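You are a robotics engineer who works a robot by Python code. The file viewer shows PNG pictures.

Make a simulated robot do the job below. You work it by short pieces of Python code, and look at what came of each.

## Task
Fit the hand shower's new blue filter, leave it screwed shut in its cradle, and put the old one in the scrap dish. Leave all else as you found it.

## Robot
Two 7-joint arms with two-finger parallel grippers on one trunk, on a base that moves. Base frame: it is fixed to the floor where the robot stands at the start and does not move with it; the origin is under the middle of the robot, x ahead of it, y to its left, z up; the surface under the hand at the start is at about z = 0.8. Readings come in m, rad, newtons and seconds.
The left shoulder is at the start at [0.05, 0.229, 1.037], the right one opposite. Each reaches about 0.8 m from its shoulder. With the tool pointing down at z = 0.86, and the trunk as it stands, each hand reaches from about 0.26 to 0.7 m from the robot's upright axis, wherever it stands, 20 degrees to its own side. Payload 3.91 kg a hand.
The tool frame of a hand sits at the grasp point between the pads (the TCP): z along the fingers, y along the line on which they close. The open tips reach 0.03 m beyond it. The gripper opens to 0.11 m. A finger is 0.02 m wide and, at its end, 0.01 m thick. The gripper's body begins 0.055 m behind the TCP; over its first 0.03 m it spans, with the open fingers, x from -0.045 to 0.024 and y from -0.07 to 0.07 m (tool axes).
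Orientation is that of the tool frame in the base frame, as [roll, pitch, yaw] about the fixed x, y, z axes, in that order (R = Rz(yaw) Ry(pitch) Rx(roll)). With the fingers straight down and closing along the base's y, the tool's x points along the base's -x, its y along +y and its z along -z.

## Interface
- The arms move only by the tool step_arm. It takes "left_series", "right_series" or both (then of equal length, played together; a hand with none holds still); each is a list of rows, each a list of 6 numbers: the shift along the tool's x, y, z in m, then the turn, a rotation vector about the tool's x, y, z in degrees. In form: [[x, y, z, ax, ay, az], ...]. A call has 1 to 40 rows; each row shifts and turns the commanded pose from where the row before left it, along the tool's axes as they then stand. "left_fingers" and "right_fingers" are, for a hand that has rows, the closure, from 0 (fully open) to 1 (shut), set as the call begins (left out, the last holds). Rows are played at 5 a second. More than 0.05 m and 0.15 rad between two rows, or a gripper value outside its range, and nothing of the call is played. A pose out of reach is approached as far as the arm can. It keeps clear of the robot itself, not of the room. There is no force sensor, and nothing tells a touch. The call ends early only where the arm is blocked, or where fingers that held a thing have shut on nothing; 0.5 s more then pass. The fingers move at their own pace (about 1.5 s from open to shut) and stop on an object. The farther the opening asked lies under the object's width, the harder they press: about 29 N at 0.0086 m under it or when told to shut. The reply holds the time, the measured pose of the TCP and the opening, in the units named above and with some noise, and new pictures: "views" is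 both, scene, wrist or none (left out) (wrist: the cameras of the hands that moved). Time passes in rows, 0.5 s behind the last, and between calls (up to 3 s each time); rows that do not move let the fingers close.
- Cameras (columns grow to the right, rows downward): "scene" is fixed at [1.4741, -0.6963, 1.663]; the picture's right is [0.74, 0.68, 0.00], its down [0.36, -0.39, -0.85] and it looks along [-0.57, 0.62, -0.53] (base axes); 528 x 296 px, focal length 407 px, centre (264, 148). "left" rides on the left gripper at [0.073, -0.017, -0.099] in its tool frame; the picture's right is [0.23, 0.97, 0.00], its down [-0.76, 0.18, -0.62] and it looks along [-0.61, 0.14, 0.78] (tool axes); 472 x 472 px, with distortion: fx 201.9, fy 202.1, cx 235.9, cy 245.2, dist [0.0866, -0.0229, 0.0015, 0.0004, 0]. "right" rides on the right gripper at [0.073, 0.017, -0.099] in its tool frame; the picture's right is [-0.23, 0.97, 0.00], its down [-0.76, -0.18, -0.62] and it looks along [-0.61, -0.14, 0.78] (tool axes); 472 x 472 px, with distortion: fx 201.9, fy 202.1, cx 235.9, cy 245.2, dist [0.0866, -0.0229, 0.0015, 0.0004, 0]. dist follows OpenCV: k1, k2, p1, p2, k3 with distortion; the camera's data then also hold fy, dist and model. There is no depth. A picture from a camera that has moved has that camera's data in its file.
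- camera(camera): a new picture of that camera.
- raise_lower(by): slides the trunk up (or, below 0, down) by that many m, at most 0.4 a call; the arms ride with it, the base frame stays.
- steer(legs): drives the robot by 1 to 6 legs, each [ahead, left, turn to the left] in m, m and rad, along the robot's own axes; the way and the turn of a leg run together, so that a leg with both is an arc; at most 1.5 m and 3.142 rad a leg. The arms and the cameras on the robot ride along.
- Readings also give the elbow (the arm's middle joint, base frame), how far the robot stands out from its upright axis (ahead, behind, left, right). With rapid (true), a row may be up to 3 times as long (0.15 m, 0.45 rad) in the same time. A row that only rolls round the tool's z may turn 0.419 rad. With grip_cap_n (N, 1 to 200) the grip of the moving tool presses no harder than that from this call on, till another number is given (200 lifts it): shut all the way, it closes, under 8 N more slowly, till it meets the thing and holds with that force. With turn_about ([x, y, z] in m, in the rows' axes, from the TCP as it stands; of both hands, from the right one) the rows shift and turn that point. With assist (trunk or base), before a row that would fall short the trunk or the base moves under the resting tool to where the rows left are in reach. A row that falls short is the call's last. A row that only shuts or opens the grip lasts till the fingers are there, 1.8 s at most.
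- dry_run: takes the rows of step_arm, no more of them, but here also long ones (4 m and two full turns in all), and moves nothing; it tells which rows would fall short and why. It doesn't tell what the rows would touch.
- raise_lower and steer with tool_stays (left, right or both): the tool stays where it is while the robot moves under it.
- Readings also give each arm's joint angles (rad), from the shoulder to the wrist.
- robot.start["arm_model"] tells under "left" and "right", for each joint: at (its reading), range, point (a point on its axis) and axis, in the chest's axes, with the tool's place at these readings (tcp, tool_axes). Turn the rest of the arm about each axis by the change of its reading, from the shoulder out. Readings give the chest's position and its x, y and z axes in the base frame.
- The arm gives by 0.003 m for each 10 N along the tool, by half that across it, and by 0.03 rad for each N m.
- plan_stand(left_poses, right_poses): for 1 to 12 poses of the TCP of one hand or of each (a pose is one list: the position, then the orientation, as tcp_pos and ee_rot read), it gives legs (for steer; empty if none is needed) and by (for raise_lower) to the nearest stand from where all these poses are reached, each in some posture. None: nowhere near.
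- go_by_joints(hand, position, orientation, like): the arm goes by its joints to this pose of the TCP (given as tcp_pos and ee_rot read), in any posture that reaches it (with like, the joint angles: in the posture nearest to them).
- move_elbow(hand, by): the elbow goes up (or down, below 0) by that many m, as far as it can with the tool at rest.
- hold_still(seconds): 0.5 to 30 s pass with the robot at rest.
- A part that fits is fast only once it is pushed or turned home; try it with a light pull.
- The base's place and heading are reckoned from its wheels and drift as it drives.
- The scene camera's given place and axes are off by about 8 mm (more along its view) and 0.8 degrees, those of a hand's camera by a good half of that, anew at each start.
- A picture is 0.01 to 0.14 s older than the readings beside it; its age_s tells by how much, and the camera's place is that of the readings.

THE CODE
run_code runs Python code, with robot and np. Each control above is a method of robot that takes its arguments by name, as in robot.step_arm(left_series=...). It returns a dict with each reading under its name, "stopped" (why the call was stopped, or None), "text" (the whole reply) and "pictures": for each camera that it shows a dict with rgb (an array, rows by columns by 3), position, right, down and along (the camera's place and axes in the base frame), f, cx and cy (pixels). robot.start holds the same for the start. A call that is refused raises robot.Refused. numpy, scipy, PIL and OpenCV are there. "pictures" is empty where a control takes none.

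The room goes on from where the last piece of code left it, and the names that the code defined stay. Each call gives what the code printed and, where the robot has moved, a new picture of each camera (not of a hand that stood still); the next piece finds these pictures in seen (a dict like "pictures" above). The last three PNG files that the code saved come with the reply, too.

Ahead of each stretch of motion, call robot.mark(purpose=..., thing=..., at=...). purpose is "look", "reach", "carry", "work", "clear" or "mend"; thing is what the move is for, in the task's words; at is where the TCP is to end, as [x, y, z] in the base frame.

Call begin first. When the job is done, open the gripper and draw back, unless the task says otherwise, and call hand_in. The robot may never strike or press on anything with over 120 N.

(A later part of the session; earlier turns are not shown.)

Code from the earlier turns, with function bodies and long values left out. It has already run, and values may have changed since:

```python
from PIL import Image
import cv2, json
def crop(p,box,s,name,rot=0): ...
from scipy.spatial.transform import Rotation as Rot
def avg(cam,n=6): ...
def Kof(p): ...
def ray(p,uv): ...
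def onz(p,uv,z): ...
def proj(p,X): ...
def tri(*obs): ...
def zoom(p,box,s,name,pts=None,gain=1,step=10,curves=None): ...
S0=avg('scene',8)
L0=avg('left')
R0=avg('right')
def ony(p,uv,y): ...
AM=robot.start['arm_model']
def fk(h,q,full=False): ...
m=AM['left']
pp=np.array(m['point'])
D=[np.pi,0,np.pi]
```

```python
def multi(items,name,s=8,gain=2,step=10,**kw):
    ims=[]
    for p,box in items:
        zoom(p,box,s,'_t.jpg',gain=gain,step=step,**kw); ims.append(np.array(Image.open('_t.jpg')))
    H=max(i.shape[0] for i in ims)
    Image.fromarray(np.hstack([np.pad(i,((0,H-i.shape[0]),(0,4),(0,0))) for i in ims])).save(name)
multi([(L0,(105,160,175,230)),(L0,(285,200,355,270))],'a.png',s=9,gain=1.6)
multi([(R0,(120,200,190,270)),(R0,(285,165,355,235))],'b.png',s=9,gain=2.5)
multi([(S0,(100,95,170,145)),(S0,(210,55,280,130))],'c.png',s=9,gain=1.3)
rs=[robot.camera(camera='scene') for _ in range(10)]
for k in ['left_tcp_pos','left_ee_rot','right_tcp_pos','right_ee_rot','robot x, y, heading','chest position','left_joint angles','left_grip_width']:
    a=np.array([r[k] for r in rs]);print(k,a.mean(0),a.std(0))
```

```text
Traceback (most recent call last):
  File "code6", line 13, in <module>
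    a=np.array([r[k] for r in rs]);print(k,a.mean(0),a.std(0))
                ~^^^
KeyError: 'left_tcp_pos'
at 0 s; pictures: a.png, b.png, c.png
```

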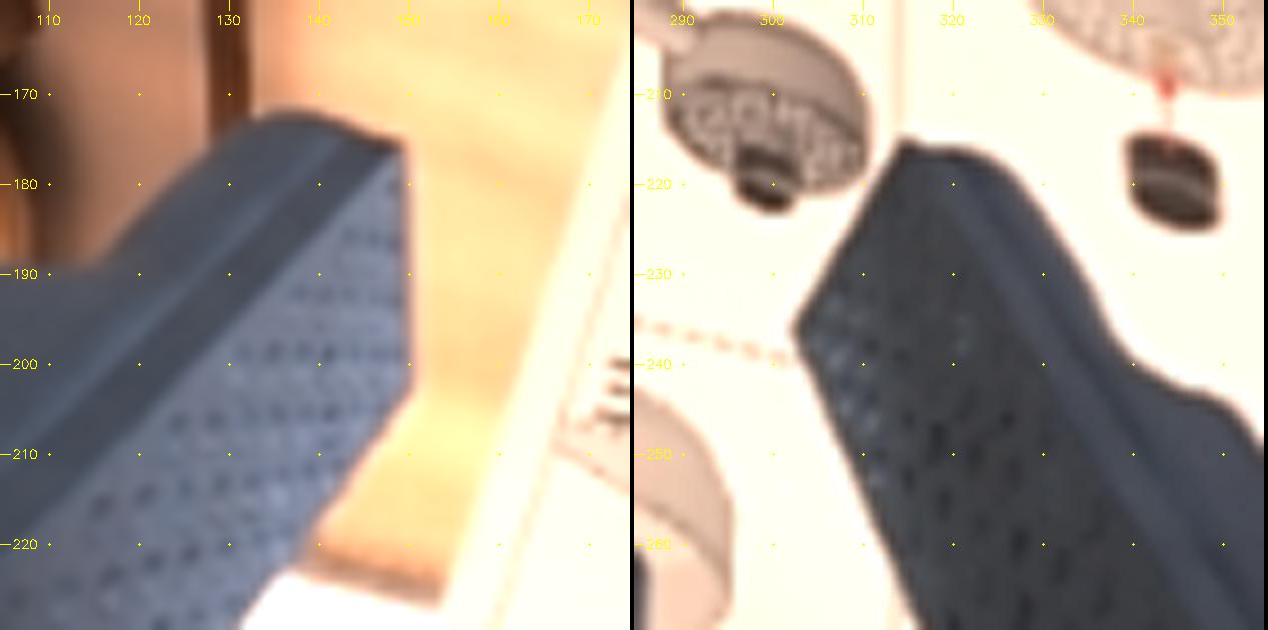

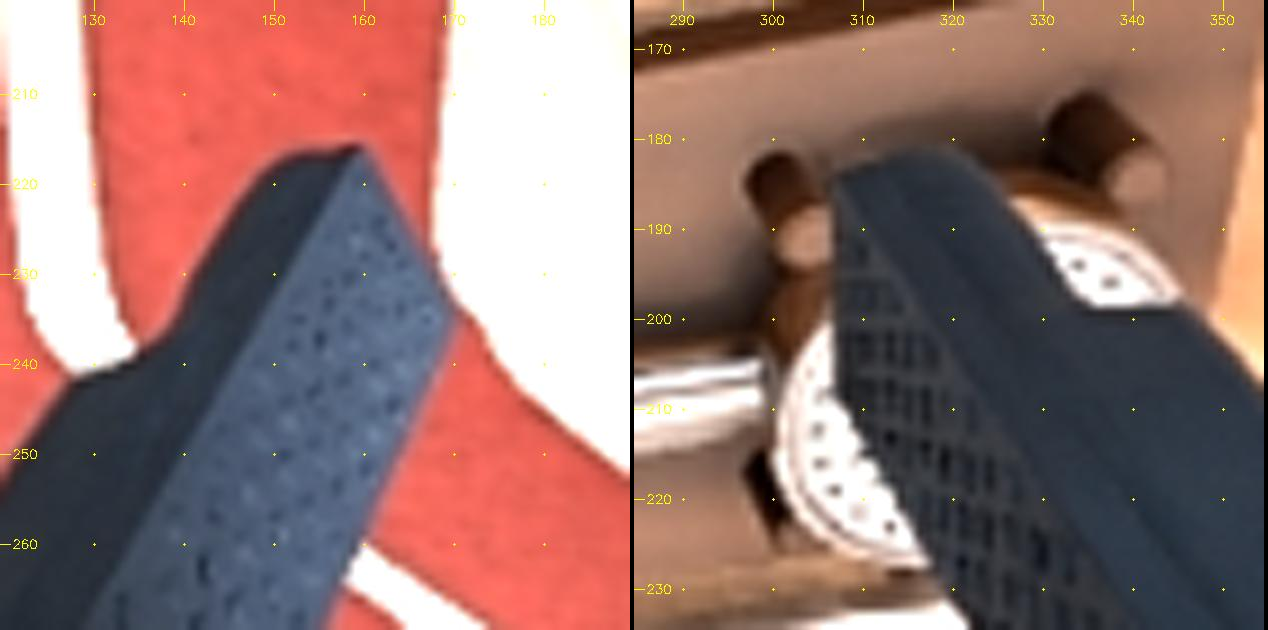

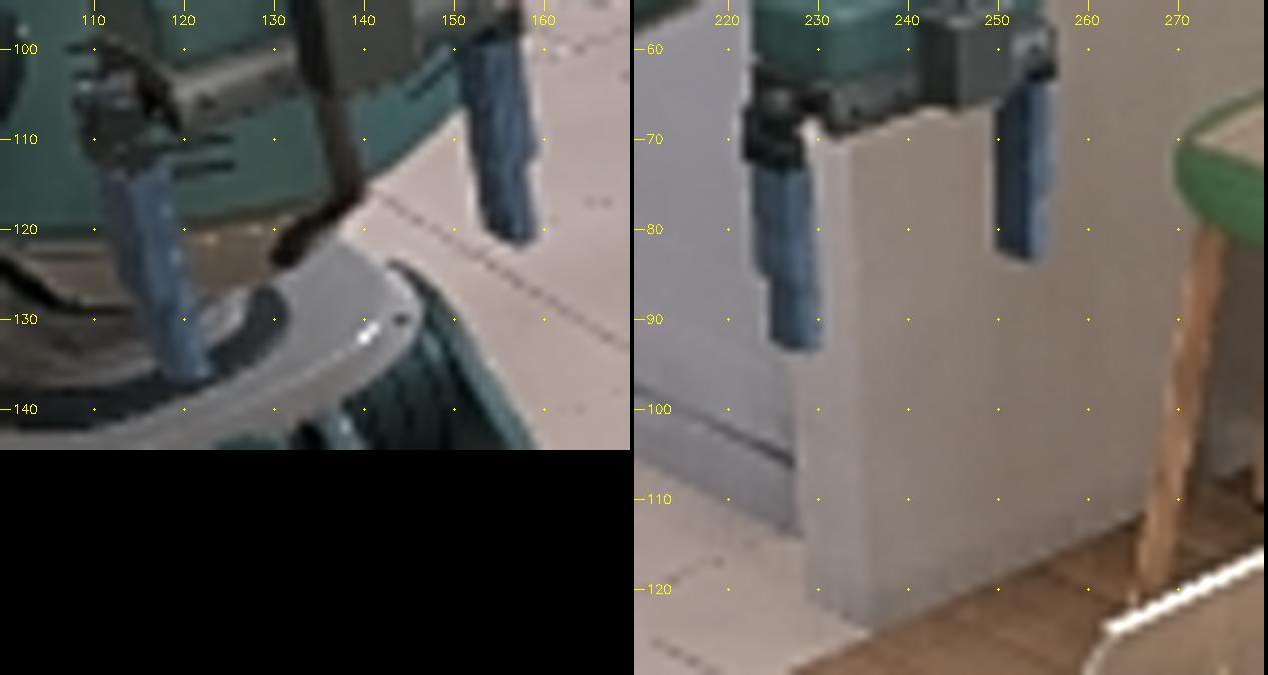

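```python
print(rs[0].keys(), rs[0]['text'])
from scipy.optimize import least_squares
st=robot.start
def Rof(e): return Rot.from_euler('xyz',e).as_matrix()
ps=[robot.camera(camera='left')['pictures']['left'] for _ in range(4)]
print([p['position'] for p in ps],[p['along'] for p in ps])
MOUNT={}
for h in ('left','right'):
    p=st['pictures'][h];R=Rof(st[h+'_ee_rot']);t=np.array(st[h+'_tcp_pos'])
    MOUNT[h]=(R.T@(p['position']-t),R.T@np.array([p['right'],p['down'],p['along']]).T)
    print(h,MOUNT[h])
def toolpose(p,h):
    c,C=MOUNT[h];Rc=np.array([p['right'],p['down'],p['along']]).T
    R=Rot.from_matrix(Rc@C.T).as_matrix();return p['position']-R@c,R
def corr(p,e):
    Rc=np.array([p['right'],p['down'],p['along']]).T;Rc=Rot.from_matrix(Rc).as_matrix()
    q=dict(p);q['position']=p['position']+Rc@e[:3];R2=Rc@Rot.from_rotvec(e[3:]).as_matrix()
    q['right'],q['down'],q['along']=R2.T;return q
tips=np.array([[.01,-.055,.03],[-.01,-.055,.03],[.01,.055,.03],[-.01,.055,.03]])
tipuv={'left':np.array([(150,175.3),(150.6,202.8),(314.4,214.6),(302,236.2)]),'right':np.array([(159.7,215.3),(170.3,235.7),(306.6,183.3),(306.9,208)])}
for h,p in (('left',L0),('right',R0)):
    t,R=toolpose(p,h);print(h,t,proj(p,t+tips@R.T))
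obs={'nut':dict(S=(216.7,182.5),L=(61.3,191.5)),
'peg1':dict(R=(304,191.3),L=(50.7,152.5),S=(202.3,192)),
'peg2':dict(R=(340.7,183.7),L=(96.3,166)),
'cnlt':dict(R=(356.3,158),L=(126.5,150)),
'cnlb':dict(R=(352,154.7),L=(131.3,146.5)),
'cnrt':dict(R=(210.3,186.7),S=(147.3,224.7)),
'cfrt':dict(R=(224,238.3),S=(173.3,248)),
'tray':dict(R=(254,241.5),S=(201.5,243.5),L=(18.5,199)),
'hend':dict(R=(223.3,219.3),S=(163.5,226.3)),
'plate':dict(S=(217.3,189.5),L=(72,183.5)),
'card2':dict(S=(272,197.3),R=(381.5,214.5)),
'card1':dict(S=(234.5,174.5),R=(409.5,121),L=(182,142)),
'peg5':dict(R=(248.7,225),S=(182,219.5)),
'peg6':dict(R=(246,208.7),S=(174,212.3)),
}
cams=dict(S=S0,L=L0,R=R0);names=list(obs)
X0=np.array([tri(*[(cams[c],uv) for c,uv in obs[n].items()])[0] for n in names])
def res(x):
    E=dict(S=x[0:6],L=x[6:12],R=x[12:18]);C={c:corr(cams[c],E[c]) for c in cams};X=x[18:].reshape(-1,3);r=[]
    for n,Xi in zip(names,X):
        for c,uv in obs[n].items(): r+=list((proj(C[c],Xi)[0]-uv)/.6)
    for h,c,su in (('left','L',[(227.5,92.7),(252.7,82.7)]),('right','R',[(120,136),(156.3,120.5)])):
        t,R=toolpose(cams[c],h);r+=list(((proj(C[c],t+tips@R.T)-tipuv[h])/.7).ravel())
        r+=list(((proj(C['S'],t+np.array([[0,-.059,.03],[0,.059,.03]])@R.T)-su)/.8).ravel())
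    r+=list(E['S']/np.array([.008,.008,.015,.012,.012,.012]))
    for c in 'LR': r+=list(E[c]/np.array([.005,.005,.008,.007,.007,.007]))
    return np.array(r)
sol=least_squares(res,np.r_[np.zeros(18),X0.ravel()])
print(sol.cost,sol.x[:18].reshape(3,6));print(np.round(sol.fun,1))
for n,X in zip(names,sol.x[18:].reshape(-1,3)): print(n,X)
EC=dict(scene=sol.x[:6],left=sol.x[6:12],right=sol.x[12:18])
```

```text
dict_keys(['stopped', 'text', 'taken', 'pictures']) taken
[array([0.4376, 0.1963, 1.229 ]), array([0.4376, 0.1963, 1.229 ]), array([0.4376, 0.1963, 1.229 ]), array([0.4376, 0.1963, 1.229 ])] [array([ 0.6064,  0.1413, -0.7825]), array([ 0.6064,  0.1413, -0.7825]), array([ 0.6064,  0.1413, -0.7825]), array([ 0.6064,  0.1413, -0.7825])]
left (array([ 0.0719, -0.0163, -0.1008]), array([[ 0.2279, -0.7629, -0.6049],
       [ 0.9736,  0.1788,  0.1414],
       [ 0.0003, -0.6212,  0.7836]]))
right (array([ 0.0736,  0.0167, -0.0988]), array([[-0.2276, -0.7612, -0.6073],
       [ 0.9737, -0.179 , -0.1407],
       [-0.0016, -0.6234,  0.7819]]))
left [0.5097 0.2126 1.1283] [[156.8358 182.6105]
 [157.3073 209.3396]
 [311.356  216.2072]
 [299.7015 237.6508]]
right [ 0.4981 -0.184   1.1257] [[159.9609 219.1777]
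 [171.68   240.4138]
 [315.0705 185.7604]
 [314.5717 212.2686]]
13.980566638226101 [[-0.0023 -0.0038  0.015   0.0076 -0.0102  0.0007]
 [-0.0001  0.0008  0.0087 -0.0033  0.0084 -0.0123]
 [ 0.0028  0.004  -0.0073 -0.0004  0.0012 -0.0004]]
[-0.  -0.   0.   0.   0.7 -1.  -0.6  0.8 -0.4  1.1  0.   0.2  0.1 -0.2
  0.   0.   0.  -0.  -0.1 -0.4 -0.1  0.4 -0.7 -0.1  0.9 -0.2  0.   0.
 -0.   0.  -0.3  1.3  0.  -0.3  0.4 -0.9  0.3  0.1 -0.4  0.1 -0.7 -0.
  0.2  0.2  0.  -0.  -0.  -0.  -0.2  0.1  0.1  0.1  0.1 -0.  -0.2 -0.1
  0.3 -0.1 -0.2 -0.   0.2 -0.1 -0.1 -0.7  0.1  1.7  0.3 -1.3 -0.5  0.3
  0.5 -0.2 -0.4 -0.3 -0.2 -0.3  0.7  0.  -0.  -0.3 -0.2  0.8  0.3 -0.7
 -0.3  0.4 -0.3 -0.5  1.   0.6 -0.9  0.1 -0.   0.2  1.1 -0.5  1.2 -1.8
  0.6  0.8 -0.9 -0.1  0.2 -0.1]
nut [ 0.6543 -0.0416  0.9013]
peg1 [ 0.6143 -0.072   0.8577]
peg2 [ 0.6173 -0.0066  0.8568]
cnlt [0.5896 0.0303 0.8229]
cnlb [0.5887 0.0308 0.8028]
cnrt [ 0.5772 -0.2553  0.8225]
cfrt [ 0.7132 -0.2618  0.8237]
tray [ 0.7499 -0.1913  0.8147]
hend [ 0.6448 -0.2431  0.8492]
plate [ 0.6524 -0.0416  0.873 ]
card2 [0.7471 0.114  0.8012]
card1 [0.5567 0.1207 0.7996]
peg5 [ 0.6676 -0.1917  0.8557]
peg6 [ 0.6259 -0.1894  0.8575]
at 0 s; pictures: none, as the robot has not moved
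```

```python
Cl=Rot.from_matrix(np.array([[.2278,-.7615,-.6068],[.9737,.1785,.1415],[0,-.623,.7822]])).as_matrix()
Cr=np.diag([1,-1,1])@Cl@np.diag([-1,1,1])
MOUNT={'left':(np.array([.073,-.017,-.099]),Cl),'right':(np.array([.073,.017,-.099]),Cr)}
for h,p in (('left',L0),('right',R0)):
    t,R=toolpose(p,h);print(t,Rot.from_matrix(R).as_euler('xyz'))
sol=least_squares(res,sol.x);print(sol.cost,sol.x[:18].reshape(3,6))
EC=dict(scene=sol.x[:6],left=sol.x[6:12],right=sol.x[12:18])
PT=dict(zip(names,sol.x[18:].reshape(-1,3)))
for n in PT: print(n,PT[n])
Sc,Lc,Rc=corr(S0,EC['scene']),corr(L0,EC['left']),corr(R0,EC['right'])
print('card top right',ony(Sc,(262.5,124),.116),'top left',ony(Sc,(342.5,86),.505), 'card3',onz(Sc,(344,150),.8), onz(Lc,(373,198),.8))
for uv in [(354,197),(378,177.5),(402,190),(378,208)]: print('dish rim',onz(Sc,uv,.825))
print('dish',tri((Sc,(355,197)),(Rc,(435,266))),onz(Sc,(378,213),.8))
print('filter',tri((Sc,(282.5,217.2)),(Lc,(133,263))),onz(Sc,(282.3,225.5),.803),onz(Lc,(136.8,253.5),.803))
for z in (.84,.86,.88): print('board',z,onz(Sc,(321,207),z),onz(Sc,(386,246),z),onz(Sc,(225,277),z))
print('board foot',onz(Sc,(381,262),.8))
print('tray',onz(Sc,(268,200),.814),onz(Sc,(301,221),.814),onz(Sc,(233,270),.814))
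for uv in [(0,155),(130,124),(236,96),(350,68),(470,43)]: print('R edge',onz(Rc,uv,.8))
for uv in [(0,8),(100,42),(236,93),(350,136),(438,166),(380,228)]: print('L edge',onz(Lc,uv,.8))
print('far corner',onz(Sc,(455,188),.8))
for z in (0,.2,.5): print('stretcher',z,onz(Rc,(236,88),z),onz(Lc,(200,72),z),'leg',onz(Lc,(305,113),z),onz(Rc,(152,106),z))
print('leg',tri((Lc,(306,114)),(Rc,(415,38))))
```

```text
[0.5106 0.2132 1.13  ] [-3.1405 -0.0003 -3.1409]
[ 0.4976 -0.1842  1.1255] [3.141  0.0007 3.1412]
13.964593380972005 [[-0.0022 -0.0033  0.0113  0.0083 -0.0095 -0.0002]
 [ 0.0001  0.0028  0.008  -0.0013  0.0096 -0.0114]
 [ 0.0023  0.0031 -0.0075 -0.0028  0.0024  0.0011]]
nut [ 0.6551 -0.0414  0.9016]
peg1 [ 0.6148 -0.0718  0.8578]
peg2 [ 0.6179 -0.0062  0.8569]
cnlt [0.5902 0.0307 0.8229]
cnlb [0.5893 0.0312 0.8028]
cnrt [ 0.5776 -0.2552  0.8221]
cfrt [ 0.714  -0.2619  0.8233]
tray [ 0.7507 -0.1913  0.8144]
hend [ 0.6453 -0.2431  0.8488]
plate [ 0.6532 -0.0414  0.8732]
card2 [0.7481 0.1146 0.8014]
card1 [0.5573 0.1213 0.7995]
peg5 [ 0.6681 -0.1916  0.8554]
peg6 [ 0.6263 -0.1893  0.8572]
card top right [0.7055 0.116  1.0647] top left [0.7379 0.505  1.0778] card3 [0.7574 0.534  0.8   ] [0.5707 0.5398 0.8   ]
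dish rim [0.9641 0.275  0.825 ]
dish rim [0.9668 0.425  0.825 ]
dish rim [1.0618 0.4154 0.825 ]
dish rim [1.0496 0.2786 0.825 ]
dish (array([0.9586, 0.2881, 0.8077]), [0.006, 0.006]) [1.0496 0.2856 0.8   ]
filter (array([0.8656, 0.03  , 0.8379]), [0.0007, 0.0007]) [0.8648 0.0321 0.803 ] [0.8638 0.0259 0.803 ]
board 0.84 [0.9246 0.1458 0.84  ] [1.1548 0.1321 0.84  ] [ 0.908  -0.2419  0.84  ]
board 0.86 [0.9377 0.1254 0.86  ] [1.1624 0.1121 0.86  ] [ 0.9216 -0.2528  0.86  ]
board 0.88 [0.9509 0.105  0.88  ] [1.1699 0.092  0.88  ] [ 0.9352 -0.2637  0.88  ]
board foot [1.1594 0.108  0.8   ]
tray [0.7584 0.0835 0.814 ] [0.9016 0.0769 0.814 ] [ 0.8886 -0.1973  0.814 ]
R edge [ 0.4414 -0.6298  0.8   ]
R edge [ 0.4445 -0.3638  0.8   ]
R edge [ 0.447  -0.1684  0.8   ]
R edge [0.457  0.0116 0.8   ]
R edge [0.4701 0.177  0.8   ]
L edge [ 0.4554 -0.1253  0.8   ]
L edge [ 0.4583 -0.0002  0.8   ]
L edge [0.4631 0.2024 0.8   ]
L edge [0.4748 0.4199 0.8   ]
L edge [0.4849 0.6139 0.8   ]
L edge [0.6355 0.6066 0.8   ]
far corner [1.1792 0.5828 0.8   ]
stretcher 0 [ 0.4634 -0.1691  0.    ] [0.4682 0.0368 0.    ] leg [0.4923 0.5631 0.    ] [ 0.4396 -0.5864  0.    ]
stretcher 0.2 [ 0.4568 -0.1684  0.2   ] [0.4644 0.0631 0.2   ] leg [0.4845 0.5035 0.2   ] [ 0.4369 -0.5179  0.2   ]
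stretcher 0.5 [ 0.447  -0.1672  0.5   ] [0.4586 0.1026 0.5   ] leg [0.4728 0.4141 0.5   ] [ 0.4328 -0.4152  0.5   ]
leg (array([0.4898, 0.5574, 0.0413]), [0.0035, 0.0035])
at 0 s; pictures: none, as the robot has not moved
```

```python
import time
def ps(**kw):
    try:
        r=robot.plan_stand(**kw);return r['text'].replace('\n',' ')
    except Exception as e: return str(e)
t0=time.time()
H=[.653,-.041,.875]
print(ps(left_poses=[H+D],right_poses=[H+D,[.865,.03,.845]+D]))
print(ps(left_poses=[H+D],right_poses=[H+D,[.81,-.06,.845]+D]))
for x in (.74,.78,.82,.86):
    print(x,ps(left_poses=[[x,.229,.86]+D],right_poses=[[x,-.229,.86]+D]))
print(time.time()-t0)
def onx(p,uv,x):
    o,v=ray(p,uv); return o+v*(x-o[0])/v[0]
for uv in [(420,245),(380,285),(420,275),(400,294)]: print(uv,onx(Sc,uv,1.16))
for uv in [(0,0),(236,0),(471,0)]: print(onz(Rc,uv,0),onz(Lc,uv,0))
print(proj(Sc,[[0,0,0],[-.3,0,0],[-.3,.3,0],[0,.3,0],[.15,.13,.36],[.15,-.13,.36]]))
zoom(S0,(60,110,220,240),8,'a.png',gain=1.6)
zoom(S0,(340,170,480,296),8,'b.png',gain=1.6)
```

```text
legs: None by: None
legs: None by: None
0.74 legs: [[0.15, 0.0, 0.0]] by: 0.0
0.78 legs: [[0.15, 0.0, 0.0]] by: 0.0
0.82 legs: None by: None
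0.86 legs: None by: None
2.9574084281921387
(420, 245) [1.16   0.4254 0.6311]
(380, 285) [1.16   0.1354 0.6819]
(420, 275) [1.16   0.5329 0.389 ]
(400, 294) [1.16   0.3443 0.4495]
[ 0.0086 -0.9882  0.    ] [ 0.4511 -0.7275  0.    ]
[ 0.2144 -0.1112  0.    ] [0.2343 0.1443 0.    ]
[0.4187 0.7652 0.    ] [0.0178 1.0093 0.    ]
[[151.5272 266.5682]
 [121.5633 239.0928]
 [165.203  213.5442]
 [196.034  236.9208]
 [181.1717 215.2876]
 [133.5882 244.1442]]
at 0 s; pictures: scene, a.png, b.png
```

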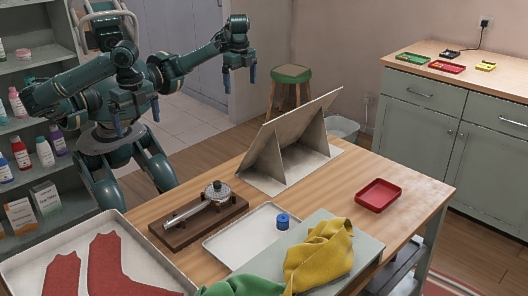

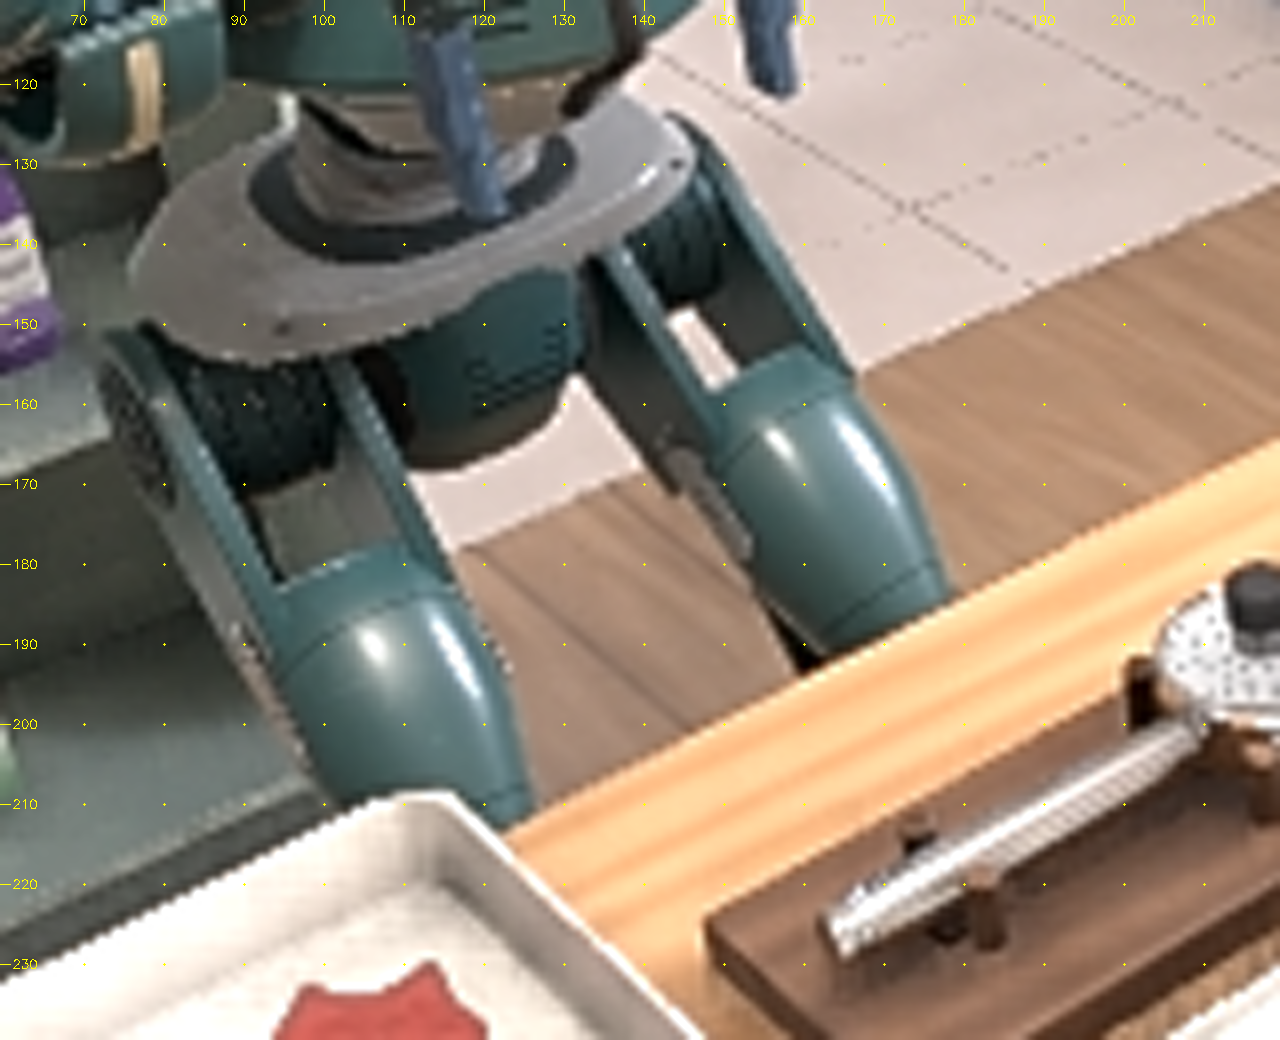

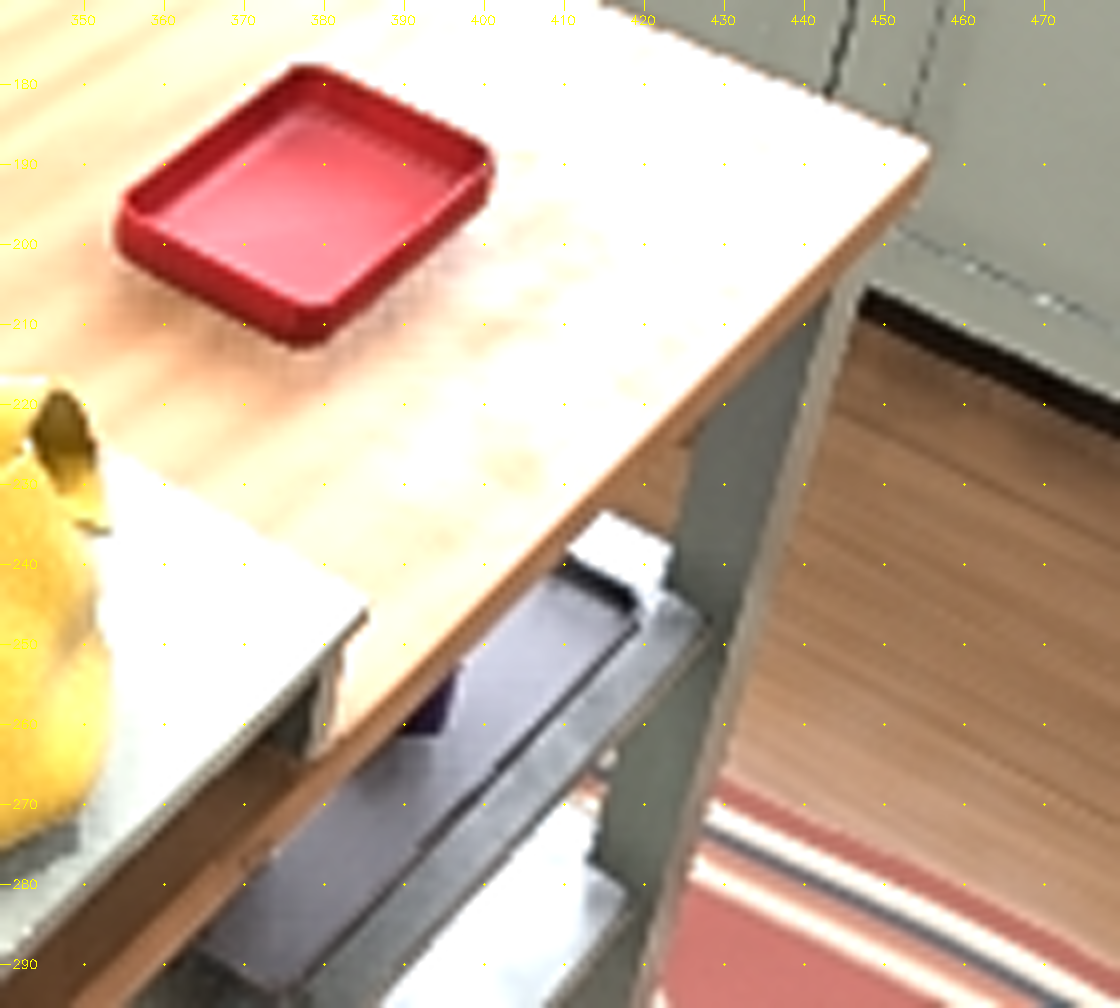

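```python
robot.mark(purpose='reach',thing='hand shower nut',at=[.654,-.041,.92])
r=robot.raise_lower(by=.08);print(r['text'])
S1=avg('scene',4)
multi([(S0,(60,90,200,230)),(S1,(60,90,200,230))],'a.png',s=5,gain=1.5,step=20)
```

```text
clock: 1.6
left_tcp_pos: [0.5111, 0.2139, 1.2096]
left_ee_rot: [-3.141, 0.0, -3.14]
left_grip_width: 0.1102
left_joint angles: [2.133, 0.511, -1.593, 1.101, -1.227, 2.009, -2.478]
left_elbow: [0.2877, 0.3632, 1.2644]
right_tcp_pos: [0.4982, -0.1851, 1.2045]
right_ee_rot: [-3.141, 0.0, 3.141]
right_grip_width: 0.1099
right_joint angles: [2.11, 0.496, -1.539, 1.178, -1.216, 2.007, -2.37]
right_elbow: [0.2902, -0.3602, 1.2599]
trunk travel left (down, up): [-0.337, 0.166]
robot x, y, heading: [0.0033, 0.0038, 0.004]
stands out: [0.559, 0.295, 0.425, 0.422]
chest position: [0.0009, -0.0006, 1.1153]
chest axes: [[1.0, 0.0, -0.0002], [0.0, 1.0, 0.0], [0.0002, 0.0, 1.0]]
at 2 s; pictures: scene, right, left, a.png
```

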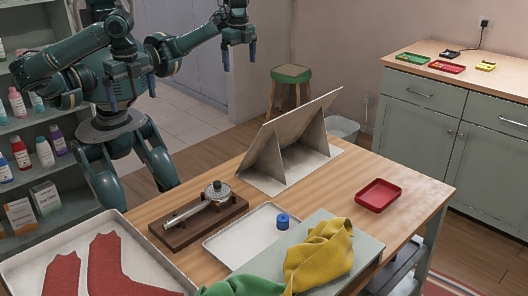

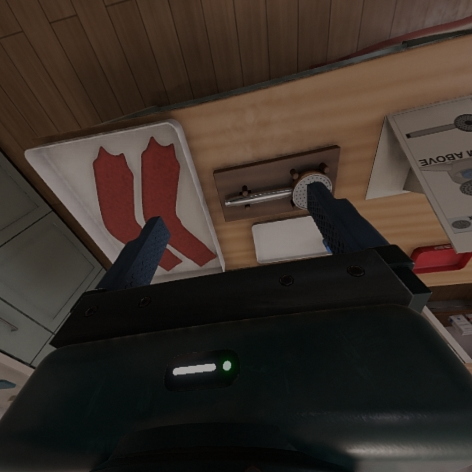

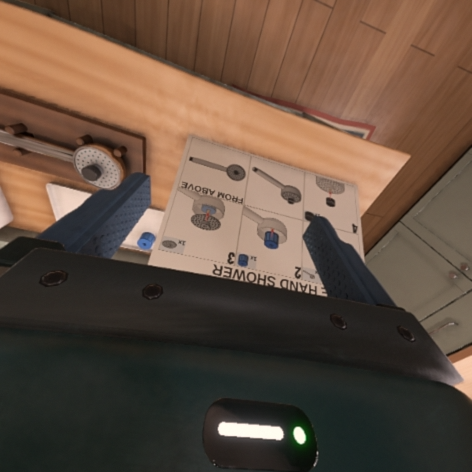

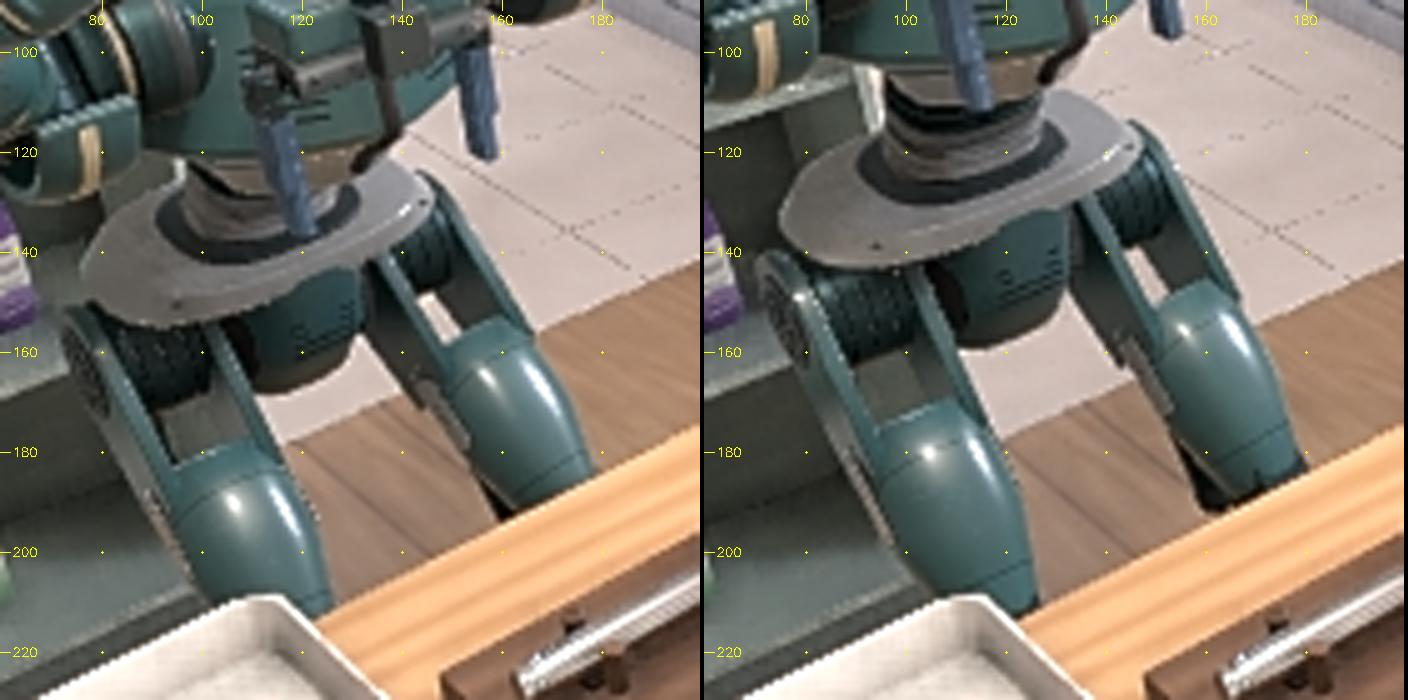

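```python
st=r
L1=avg('left',8);R1=avg('right',8)
def rect(p,o,ex,ey,w,h,ppm,name=None,gain=1.):
    us,vs=np.meshgrid(np.arange(int(w*ppm))/ppm,np.arange(int(h*ppm))/ppm)
    X=np.array(o)+us[...,None]*np.array(ex)+vs[...,None]*np.array(ey)
    uv=fproj(p,X.reshape(-1,3)).reshape(us.shape+(2,)).astype(np.float32)
    im=cv2.remap(np.asarray(p['rgb'],np.float32),uv[...,0],uv[...,1],cv2.INTER_CUBIC)
    im=np.clip(im*gain,0,255).astype(np.uint8)
    if name: Image.fromarray(im).save(name)
    return im
def fproj(p,X):
    Xc=(np.atleast_2d(np.array(X,float))-p['position'])@np.array([p['right'],p['down'],p['along']]).T
    x=Xc[:,0]/Xc[:,2];y=Xc[:,1]/Xc[:,2];k1,k2,p1,p2,k3=p.get('dist',np.zeros(5));r2=x*x+y*y;f=1+k1*r2+k2*r2*r2
    xd=x*f+2*p1*x*y+p2*(r2+2*x*x);yd=y*f+p1*(r2+2*y*y)+2*p2*x*y
    return np.c_[p['f']*xd+p['cx'],p.get('fy',p['f'])*yd+p['cy']]
proj=fproj
crop(L1,(140,125,380,305),5.5,'a.png',180)
q=dict(R1);q['rgb']=np.clip(R1['rgb']*1.8,0,255);crop(q,(400,230,472,285),12,'b.png',180)
for y in (.11,.13,.15): print(ony(Sc,(176,186),y),ony(Sc,(120,210),-y))
print(toolpose(L1,'left')[0],toolpose(R1,'right')[0])
```

```text
[0.1748 0.11   0.5593] [ 0.0465 -0.11    0.4834]
[0.1425 0.13   0.5318] [ 0.0955 -0.13    0.524 ]
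[0.1102 0.15   0.5043] [ 0.1444 -0.15    0.5646]
[0.5109 0.2139 1.2081] [ 0.4988 -0.1836  1.2052]
at 2 s; pictures: a.png, b.png
```

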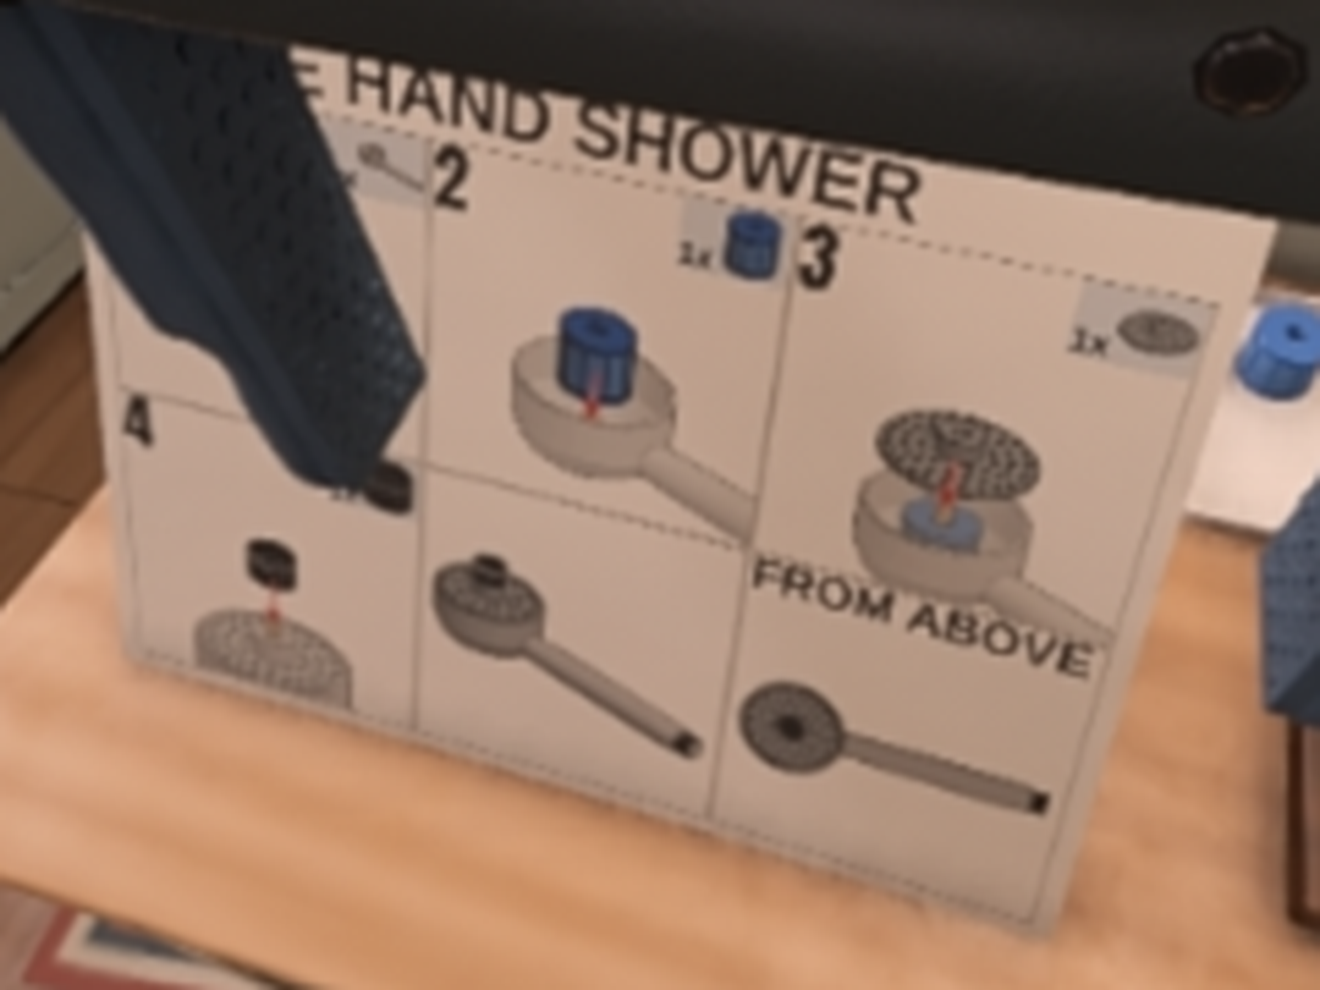

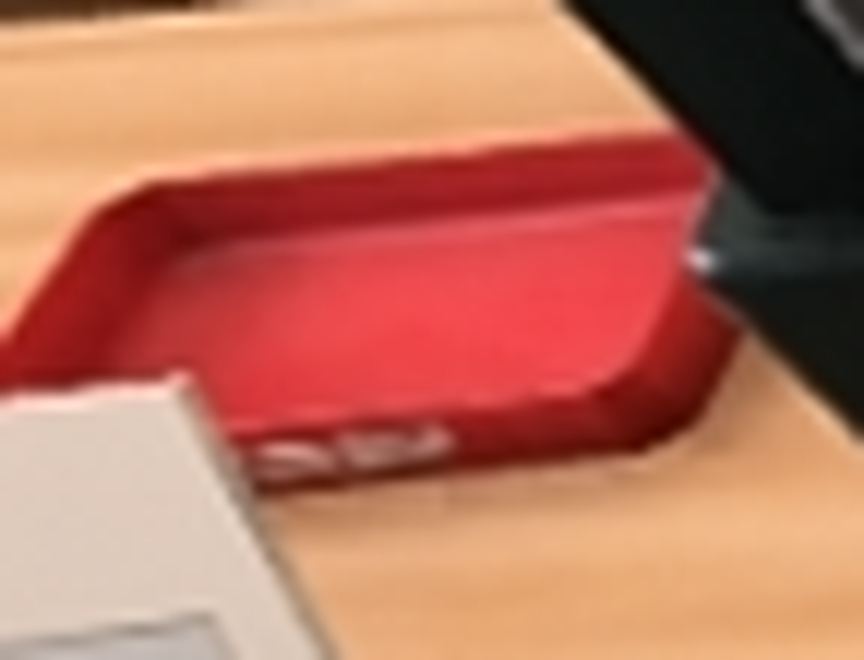

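```python
def Rt(psi,tilt=0.):
    # tool x (camera side) at azimuth psi; tilt>0: fingers lean away from the camera side
    return (Rot.from_euler('z',psi,degrees=True)*Rot.from_euler('y',tilt,degrees=True)*Rot.from_euler('x',180,degrees=True)).as_matrix()
print(Rt(180,20))
def ik(h,X,R,base,q0,cz=1.116,w=.02):
    Rb=Rot.from_euler('z',base[2],degrees=True).as_matrix();tb=np.array([base[0],base[1],cz])
    Xl=Rb.T@(np.array(X)-tb);Rl=Rb.T@R;rg=np.array(AM[h]['range']);q0=np.clip(q0,rg[:,0]+1e-3,rg[:,1]-1e-3)
    def f(q):
        x,r=fk(h,q);return np.r_[(x-Xl)*100,Rot.from_matrix(r.T@Rl).as_rotvec()*20,(q-q0)[:3]*w]
    s=least_squares(f,q0,bounds=(rg[:,0],rg[:,1]));x,r,pts,_=fk(h,s.x,True)
    return s.x,np.linalg.norm(s.fun[:6]),[Rb@p+tb for p in pts]
qR=np.array(st['right_joint angles']);qL=np.array(st['left_joint angles'])
for base in [(.175,.03,20),(.175,.03,25)]:
    print(base)
    for nm,X,R in [('nut',[.654,-.041,.917],Rt(180)),('hover',[.654,-.041,.98],Rt(180)),('tray1',[.80,-.15,.835],Rt(150)),('tray2',[.81,-.07,.84],Rt(150)),('filt',[.865,.03,.845],Rt(150)),('filt t',[.865,.03,.845],Rt(20,-12))]:
        q,e,pts=ik('right',X,R,base,qR);print(nm,q,round(e,3),pts[3],round(np.linalg.norm(pts[5]-pts[1]),3))
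    for nm,X,R in [('old',[.654,-.041,.88],Rt(180)),('old t',[.654,-.041,.88],Rt(170,15))]:
        q,e,pts=ik('left',X,R,base,qL);print(nm,q,round(e,3),pts[3],round(np.linalg.norm(pts[5]-pts[1]),3))
```

```text
[[-0.9397  0.      0.342 ]
 [ 0.      1.      0.    ]
 [-0.342   0.     -0.9397]]
(0.175, 0.03, 20)
nut [ 1.7842  0.9354 -1.8635  1.948  -1.4967  1.4134 -1.8042] 0.0 [ 0.5661 -0.3248  1.1527] 0.376
hover [ 1.8752  0.9389 -1.7706  1.9324 -1.3873  1.5527 -1.8186] 0.0 [ 0.5614 -0.327   1.1719] 0.38
tray1 [ 1.5919  0.9291 -1.9086  1.3094 -1.4724  1.2646 -1.9059] 0.0 [ 0.5701 -0.3222  1.1136] 0.508
tray2 [ 1.5676  0.7279 -1.8635  1.1995 -1.4634  1.2957 -1.8118] 0.0 [ 0.5954 -0.265   1.1095] 0.526
filt [ 1.4585  0.2285 -1.6734  0.4433 -1.5021  1.4171 -2.0538] 0.0 [ 0.6037 -0.1118  1.0796] 0.604
filt t [ 1.5133  0.4509 -1.7884  0.9106 -1.561   1.1607  0.4843] 0.0 [ 0.6101 -0.1804  1.0952] 0.565
old [ 1.4455 -0.4014 -1.5708  0.9293 -1.6982  1.4542 -2.1577] 2.537 [0.4501 0.2253 1.0813] 0.563
old t [ 1.4147 -0.4014 -1.5711  1.0359 -1.9354  1.3899 -2.2051] 0.056 [0.449  0.2249 1.0728] 0.55
(0.175, 0.03, 25)
nut [ 1.796   1.0788 -1.8699  2.0286 -1.5195  1.4347 -1.7749] 0.0 [ 0.5742 -0.3281  1.1468] 0.356
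hover [ 1.8883  1.0799 -1.7696  2.0126 -1.4018  1.5822 -1.7865] 0.0 [ 0.5706 -0.3297  1.1633] 0.36
tray1 [ 1.6196  1.0828 -1.9385  1.4049 -1.4916  1.2549 -1.8764] 0.0 [ 0.576  -0.3282  1.1168] 0.491
tray2 [ 1.5956  0.882  -1.8977  1.3122 -1.4738  1.2778 -1.7684] 0.0 [ 0.6051 -0.2729  1.1149] 0.508
filt [ 1.4939  0.4595 -1.7505  0.7267 -1.4559  1.3775 -1.9193] 0.0 [ 0.6265 -0.1444  1.0905] 0.584
filt t [ 1.3442  0.3056 -2.5656  0.0349 -2.8623 -1.3838 -3.002 ] 19.427 [ 0.6127 -0.11    1.0326] 0.611
old [ 1.4323 -0.4014 -1.5707  1.0149 -1.7182  1.3902 -2.159 ] 4.682 [0.4316 0.2484 1.0777] 0.553
old t [ 1.3956 -0.4014 -1.5708  1.1089 -1.9577  1.325  -2.2211] 2.195 [0.4302 0.2477 1.0676] 0.54
at 2 s; pictures: none, as the robot has not moved
```

```python
qRf=np.array([1.51,.45,-1.79,.91,-1.56,1.16,.48]);qRn=np.array([1.5,.45,-1.75,.9,-1.45,1.3,-2.2])
for base in [(.185,0,10),(.185,0.03,10),(.185,0,15),(.185,-.03,15),(.18,-.03,20),(.18,-.06,20),(.18,-.08,25)]:
    print(base)
    for nm,X,R,q0 in [('tray2',[.81,-.07,.84],Rt(150),qRn),('filt far',[.865,.03,.845],Rt(20,-15),qRf),('filt near',[.865,.03,.845],Rt(185,15),qRn)]:
        q,e,pts=ik('right',X,R,base,q0);print('  ',nm,q,round(e,3),round(np.linalg.norm(pts[5]-pts[1]),3))
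    for nm,X,R in [('old',[.654,-.041,.88],Rt(180)),('old t',[.654,-.041,.88],Rt(170,15))]:
        q,e,pts=ik('left',X,R,base,np.array([1.5,0,-1.57,1,-1.7,1.4,-2.2]));print('  ',nm,q,round(e,3),round(np.linalg.norm(pts[5]-pts[1]),3))
```

```text
(0.185, 0, 10)
   tray2 [ 1.4945  0.3622 -1.746   0.9368 -1.5082  1.3657 -1.869 ] 0.0 0.562
   filt far [ 1.4764  0.0431 -1.7762  0.5516 -1.5342  1.1345  0.3603] 0.0 0.598
   filt near [ 1.4635  0.0052 -1.7399  0.5134 -1.6334  1.1803 -2.501 ] 0.0 0.6
   old [ 1.47   -0.1593 -1.5888  1.1232 -1.6596  1.526  -2.0308] 0.0 0.538
   old t [ 1.4559 -0.0595 -1.6061  1.3974 -1.9162  1.4096 -2.0043] 0.0 0.493
(0.185, 0.03, 10)
   tray2 [ 1.499   0.4419 -1.7499  0.994  -1.5104  1.3596 -1.892 ] 0.0 0.555
   filt far [ 1.4889  0.1605 -1.777   0.6974 -1.5547  1.1245  0.3913] 0.0 0.587
   filt near [ 1.475   0.131  -1.7404  0.6767 -1.6549  1.1751 -2.4599] 0.0 0.589
   old [ 1.4676 -0.2626 -1.5883  1.0073 -1.66    1.5254 -2.0434] 0.0 0.554
   old t [ 1.4529 -0.156  -1.6055  1.3009 -1.916   1.4106 -2.0045] 0.0 0.51
(0.185, 0, 15)
   tray2 [ 1.5047  0.5284 -1.754   1.0894 -1.5209  1.3525 -1.7954] 0.0 0.542
   filt far [ 1.4974  0.2493 -1.7792  0.7979 -1.5896  1.1264  0.4985] 0.0 0.578
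   filt near [ 1.4818  0.2185 -1.7422  0.7743 -1.6824  1.1846 -2.3571] 0.0 0.58
   old [ 1.4661 -0.2901 -1.589   0.9949 -1.6613  1.526  -2.1155] 0.0 0.555
   old t [ 1.4518 -0.1723 -1.6064  1.2992 -1.9084  1.3946 -2.0764] 0.0 0.51
(0.185, -0.03, 15)
   tray2 [ 1.5002  0.446  -1.7496  1.0279 -1.517   1.3588 -1.7743] 0.0 0.551
   filt far [ 1.4862  0.1376 -1.7769  0.6633 -1.5706  1.1355  0.473 ] 0.0 0.59
   filt near [ 1.4718  0.1003 -1.7404  0.6258 -1.6635  1.1896 -2.3904] 0.0 0.593
   old [ 1.469  -0.1903 -1.5891  1.1002 -1.6603  1.5264 -2.11  ] 0.0 0.541
   old t [ 1.4551 -0.0785 -1.6064  1.3855 -1.9071  1.3917 -2.0834] 0.0 0.495
(0.18, -0.03, 20)
   tray2 [ 1.5081  0.5949 -1.7576  1.1354 -1.5239  1.3477 -1.7287] 0.0 0.536
   filt far [ 1.5013  0.3117 -1.7823  0.8323 -1.6037  1.1293  0.5621] 0.0 0.574
   filt near [ 1.4849  0.2791 -1.7447  0.8049 -1.6917  1.1912 -2.2975] 0.0 0.577
   old [ 1.4651 -0.3356 -1.5885  0.9335 -1.6612  1.5252 -2.2187] 0.0 0.563
   old t [ 1.4512 -0.1996 -1.6056  1.2606 -1.8941  1.3726 -2.174 ] 0.0 0.516
(0.18, -0.06, 20)
   tray2 [ 1.5035  0.5098 -1.753   1.068  -1.5183  1.354  -1.711 ] 0.0 0.545
   filt far [ 1.4899  0.1983 -1.7793  0.6929 -1.5825  1.138   0.5329] 0.0 0.587
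   filt near [ 1.4748  0.1592 -1.7423  0.6512 -1.6709  1.1957 -2.3346] 0.0 0.591
   old [ 1.4683 -0.2387 -1.5882  1.031  -1.6597  1.5255 -2.2181] 0.0 0.551
   old t [ 1.4548 -0.1091 -1.6051  1.3374 -1.891   1.3684 -2.1875] 0.0 0.504
(0.18, -0.08, 25)
   tray2 [ 1.5092  0.6122 -1.7585  1.1548 -1.5264  1.3463 -1.6393] 0.0 0.533
   filt far [ 1.5     0.3131 -1.7831  0.8071 -1.6123  1.139   0.626 ] 0.0 0.577
   filt near [ 1.4833  0.276  -1.7453  0.7692 -1.6947  1.2032 -2.2418] 0.0 0.58
   old [ 1.4662 -0.3118 -1.5882  0.9517 -1.6604  1.525  -2.3116] 0.0 0.561
   old t [ 1.4529 -0.1653 -1.6048  1.2812 -1.8769  1.351  -2.2748] 0.0 0.513
at 2 s; pictures: none, as the robot has not moved
```

```python
robot.mark(purpose='reach',thing='hand shower nut',at=[.654,-.041,.92])
st=robot.steer(legs=[[.179,-.0236,np.radians(15)]]);print(st['text'])
S2=avg('scene',6);L2=avg('left');R2=avg('right')
print(toolpose(L2,'left')[0],toolpose(R2,'right')[0])
```

```text
clock: 3.4
left_tcp_pos: [0.6139, 0.3407, 1.2089]
left_ee_rot: [-3.141, -0.002, -2.874]
left_grip_width: 0.1102
left_joint angles: [2.133, 0.51, -1.593, 1.101, -1.227, 2.011, -2.478]
left_elbow: [0.3584, 0.4234, 1.2628]
right_tcp_pos: [0.7064, -0.0455, 1.2067]
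right_ee_rot: [3.142, 0.001, -2.876]
right_grip_width: 0.1099
right_joint angles: [2.112, 0.494, -1.539, 1.178, -1.216, 2.009, -2.37]
right_elbow: [0.5523, -0.2684, 1.2606]
trunk travel left (down, up): [-0.336, 0.167]
robot x, y, heading: [0.1767, 0.0012, 0.261]
stands out: [0.559, 0.295, 0.425, 0.422]
chest position: [0.1768, -0.0002, 1.1165]
chest axes: [[0.9649, 0.2628, -0.0004], [-0.2628, 0.9649, 0.0], [0.0004, 0.0001, 1.0]]
[0.6143 0.3411 1.2087] [ 0.7057 -0.0458  1.2046]
at 3 s; pictures: scene, right, left
```

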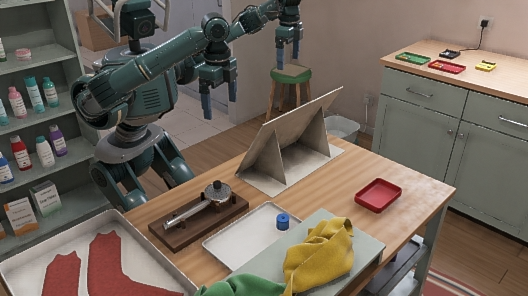

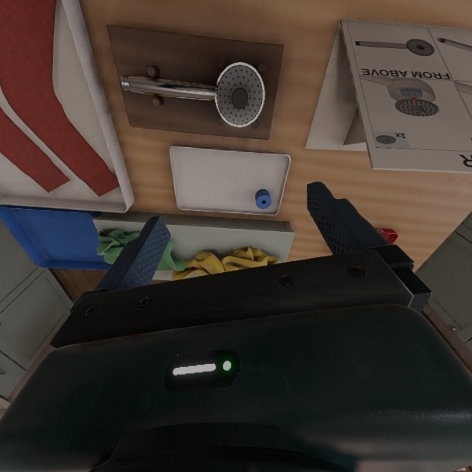

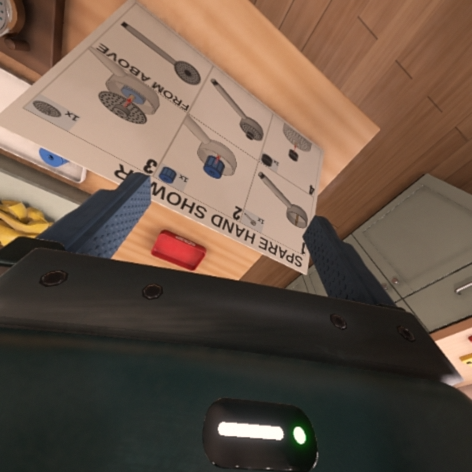

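```python
crop(L2,(130,90,340,290),6,'a.png',180)
zoom(R2,(100,20,310,230),6,'b.png',gain=1.7)
crop(L2,(145,220,215,275),16,'c.png',200)
R2c=corr(R2,EC['right']);L2c=corr(L2,EC['left']);L1c=corr(L1,EC['left']);R1c=corr(R1,EC['right'])
for n in PT: print(n,proj(R2c,PT[n]))
```

```text
nut [[237.7853  99.0138]]
peg1 [[219.9495  64.0114]]
peg2 [[259.7801  68.5879]]
cnlt [[281.8242  47.1733]]
cnlb [[280.2649  47.666 ]]
cnrt [[105.297   24.6523]]
cfrt [[128.3146 125.4923]]
tray [[168.3039 146.6185]]
hend [[120.5843  81.5354]]
plate [[237.6667  96.172 ]]
card2 [[303.2661 149.1454]]
card1 [[337.7114  21.8398]]
peg5 [[153.4448 101.029 ]]
peg6 [[148.2886  68.8398]]
at 3 s; pictures: a.png, b.png, c.png
```

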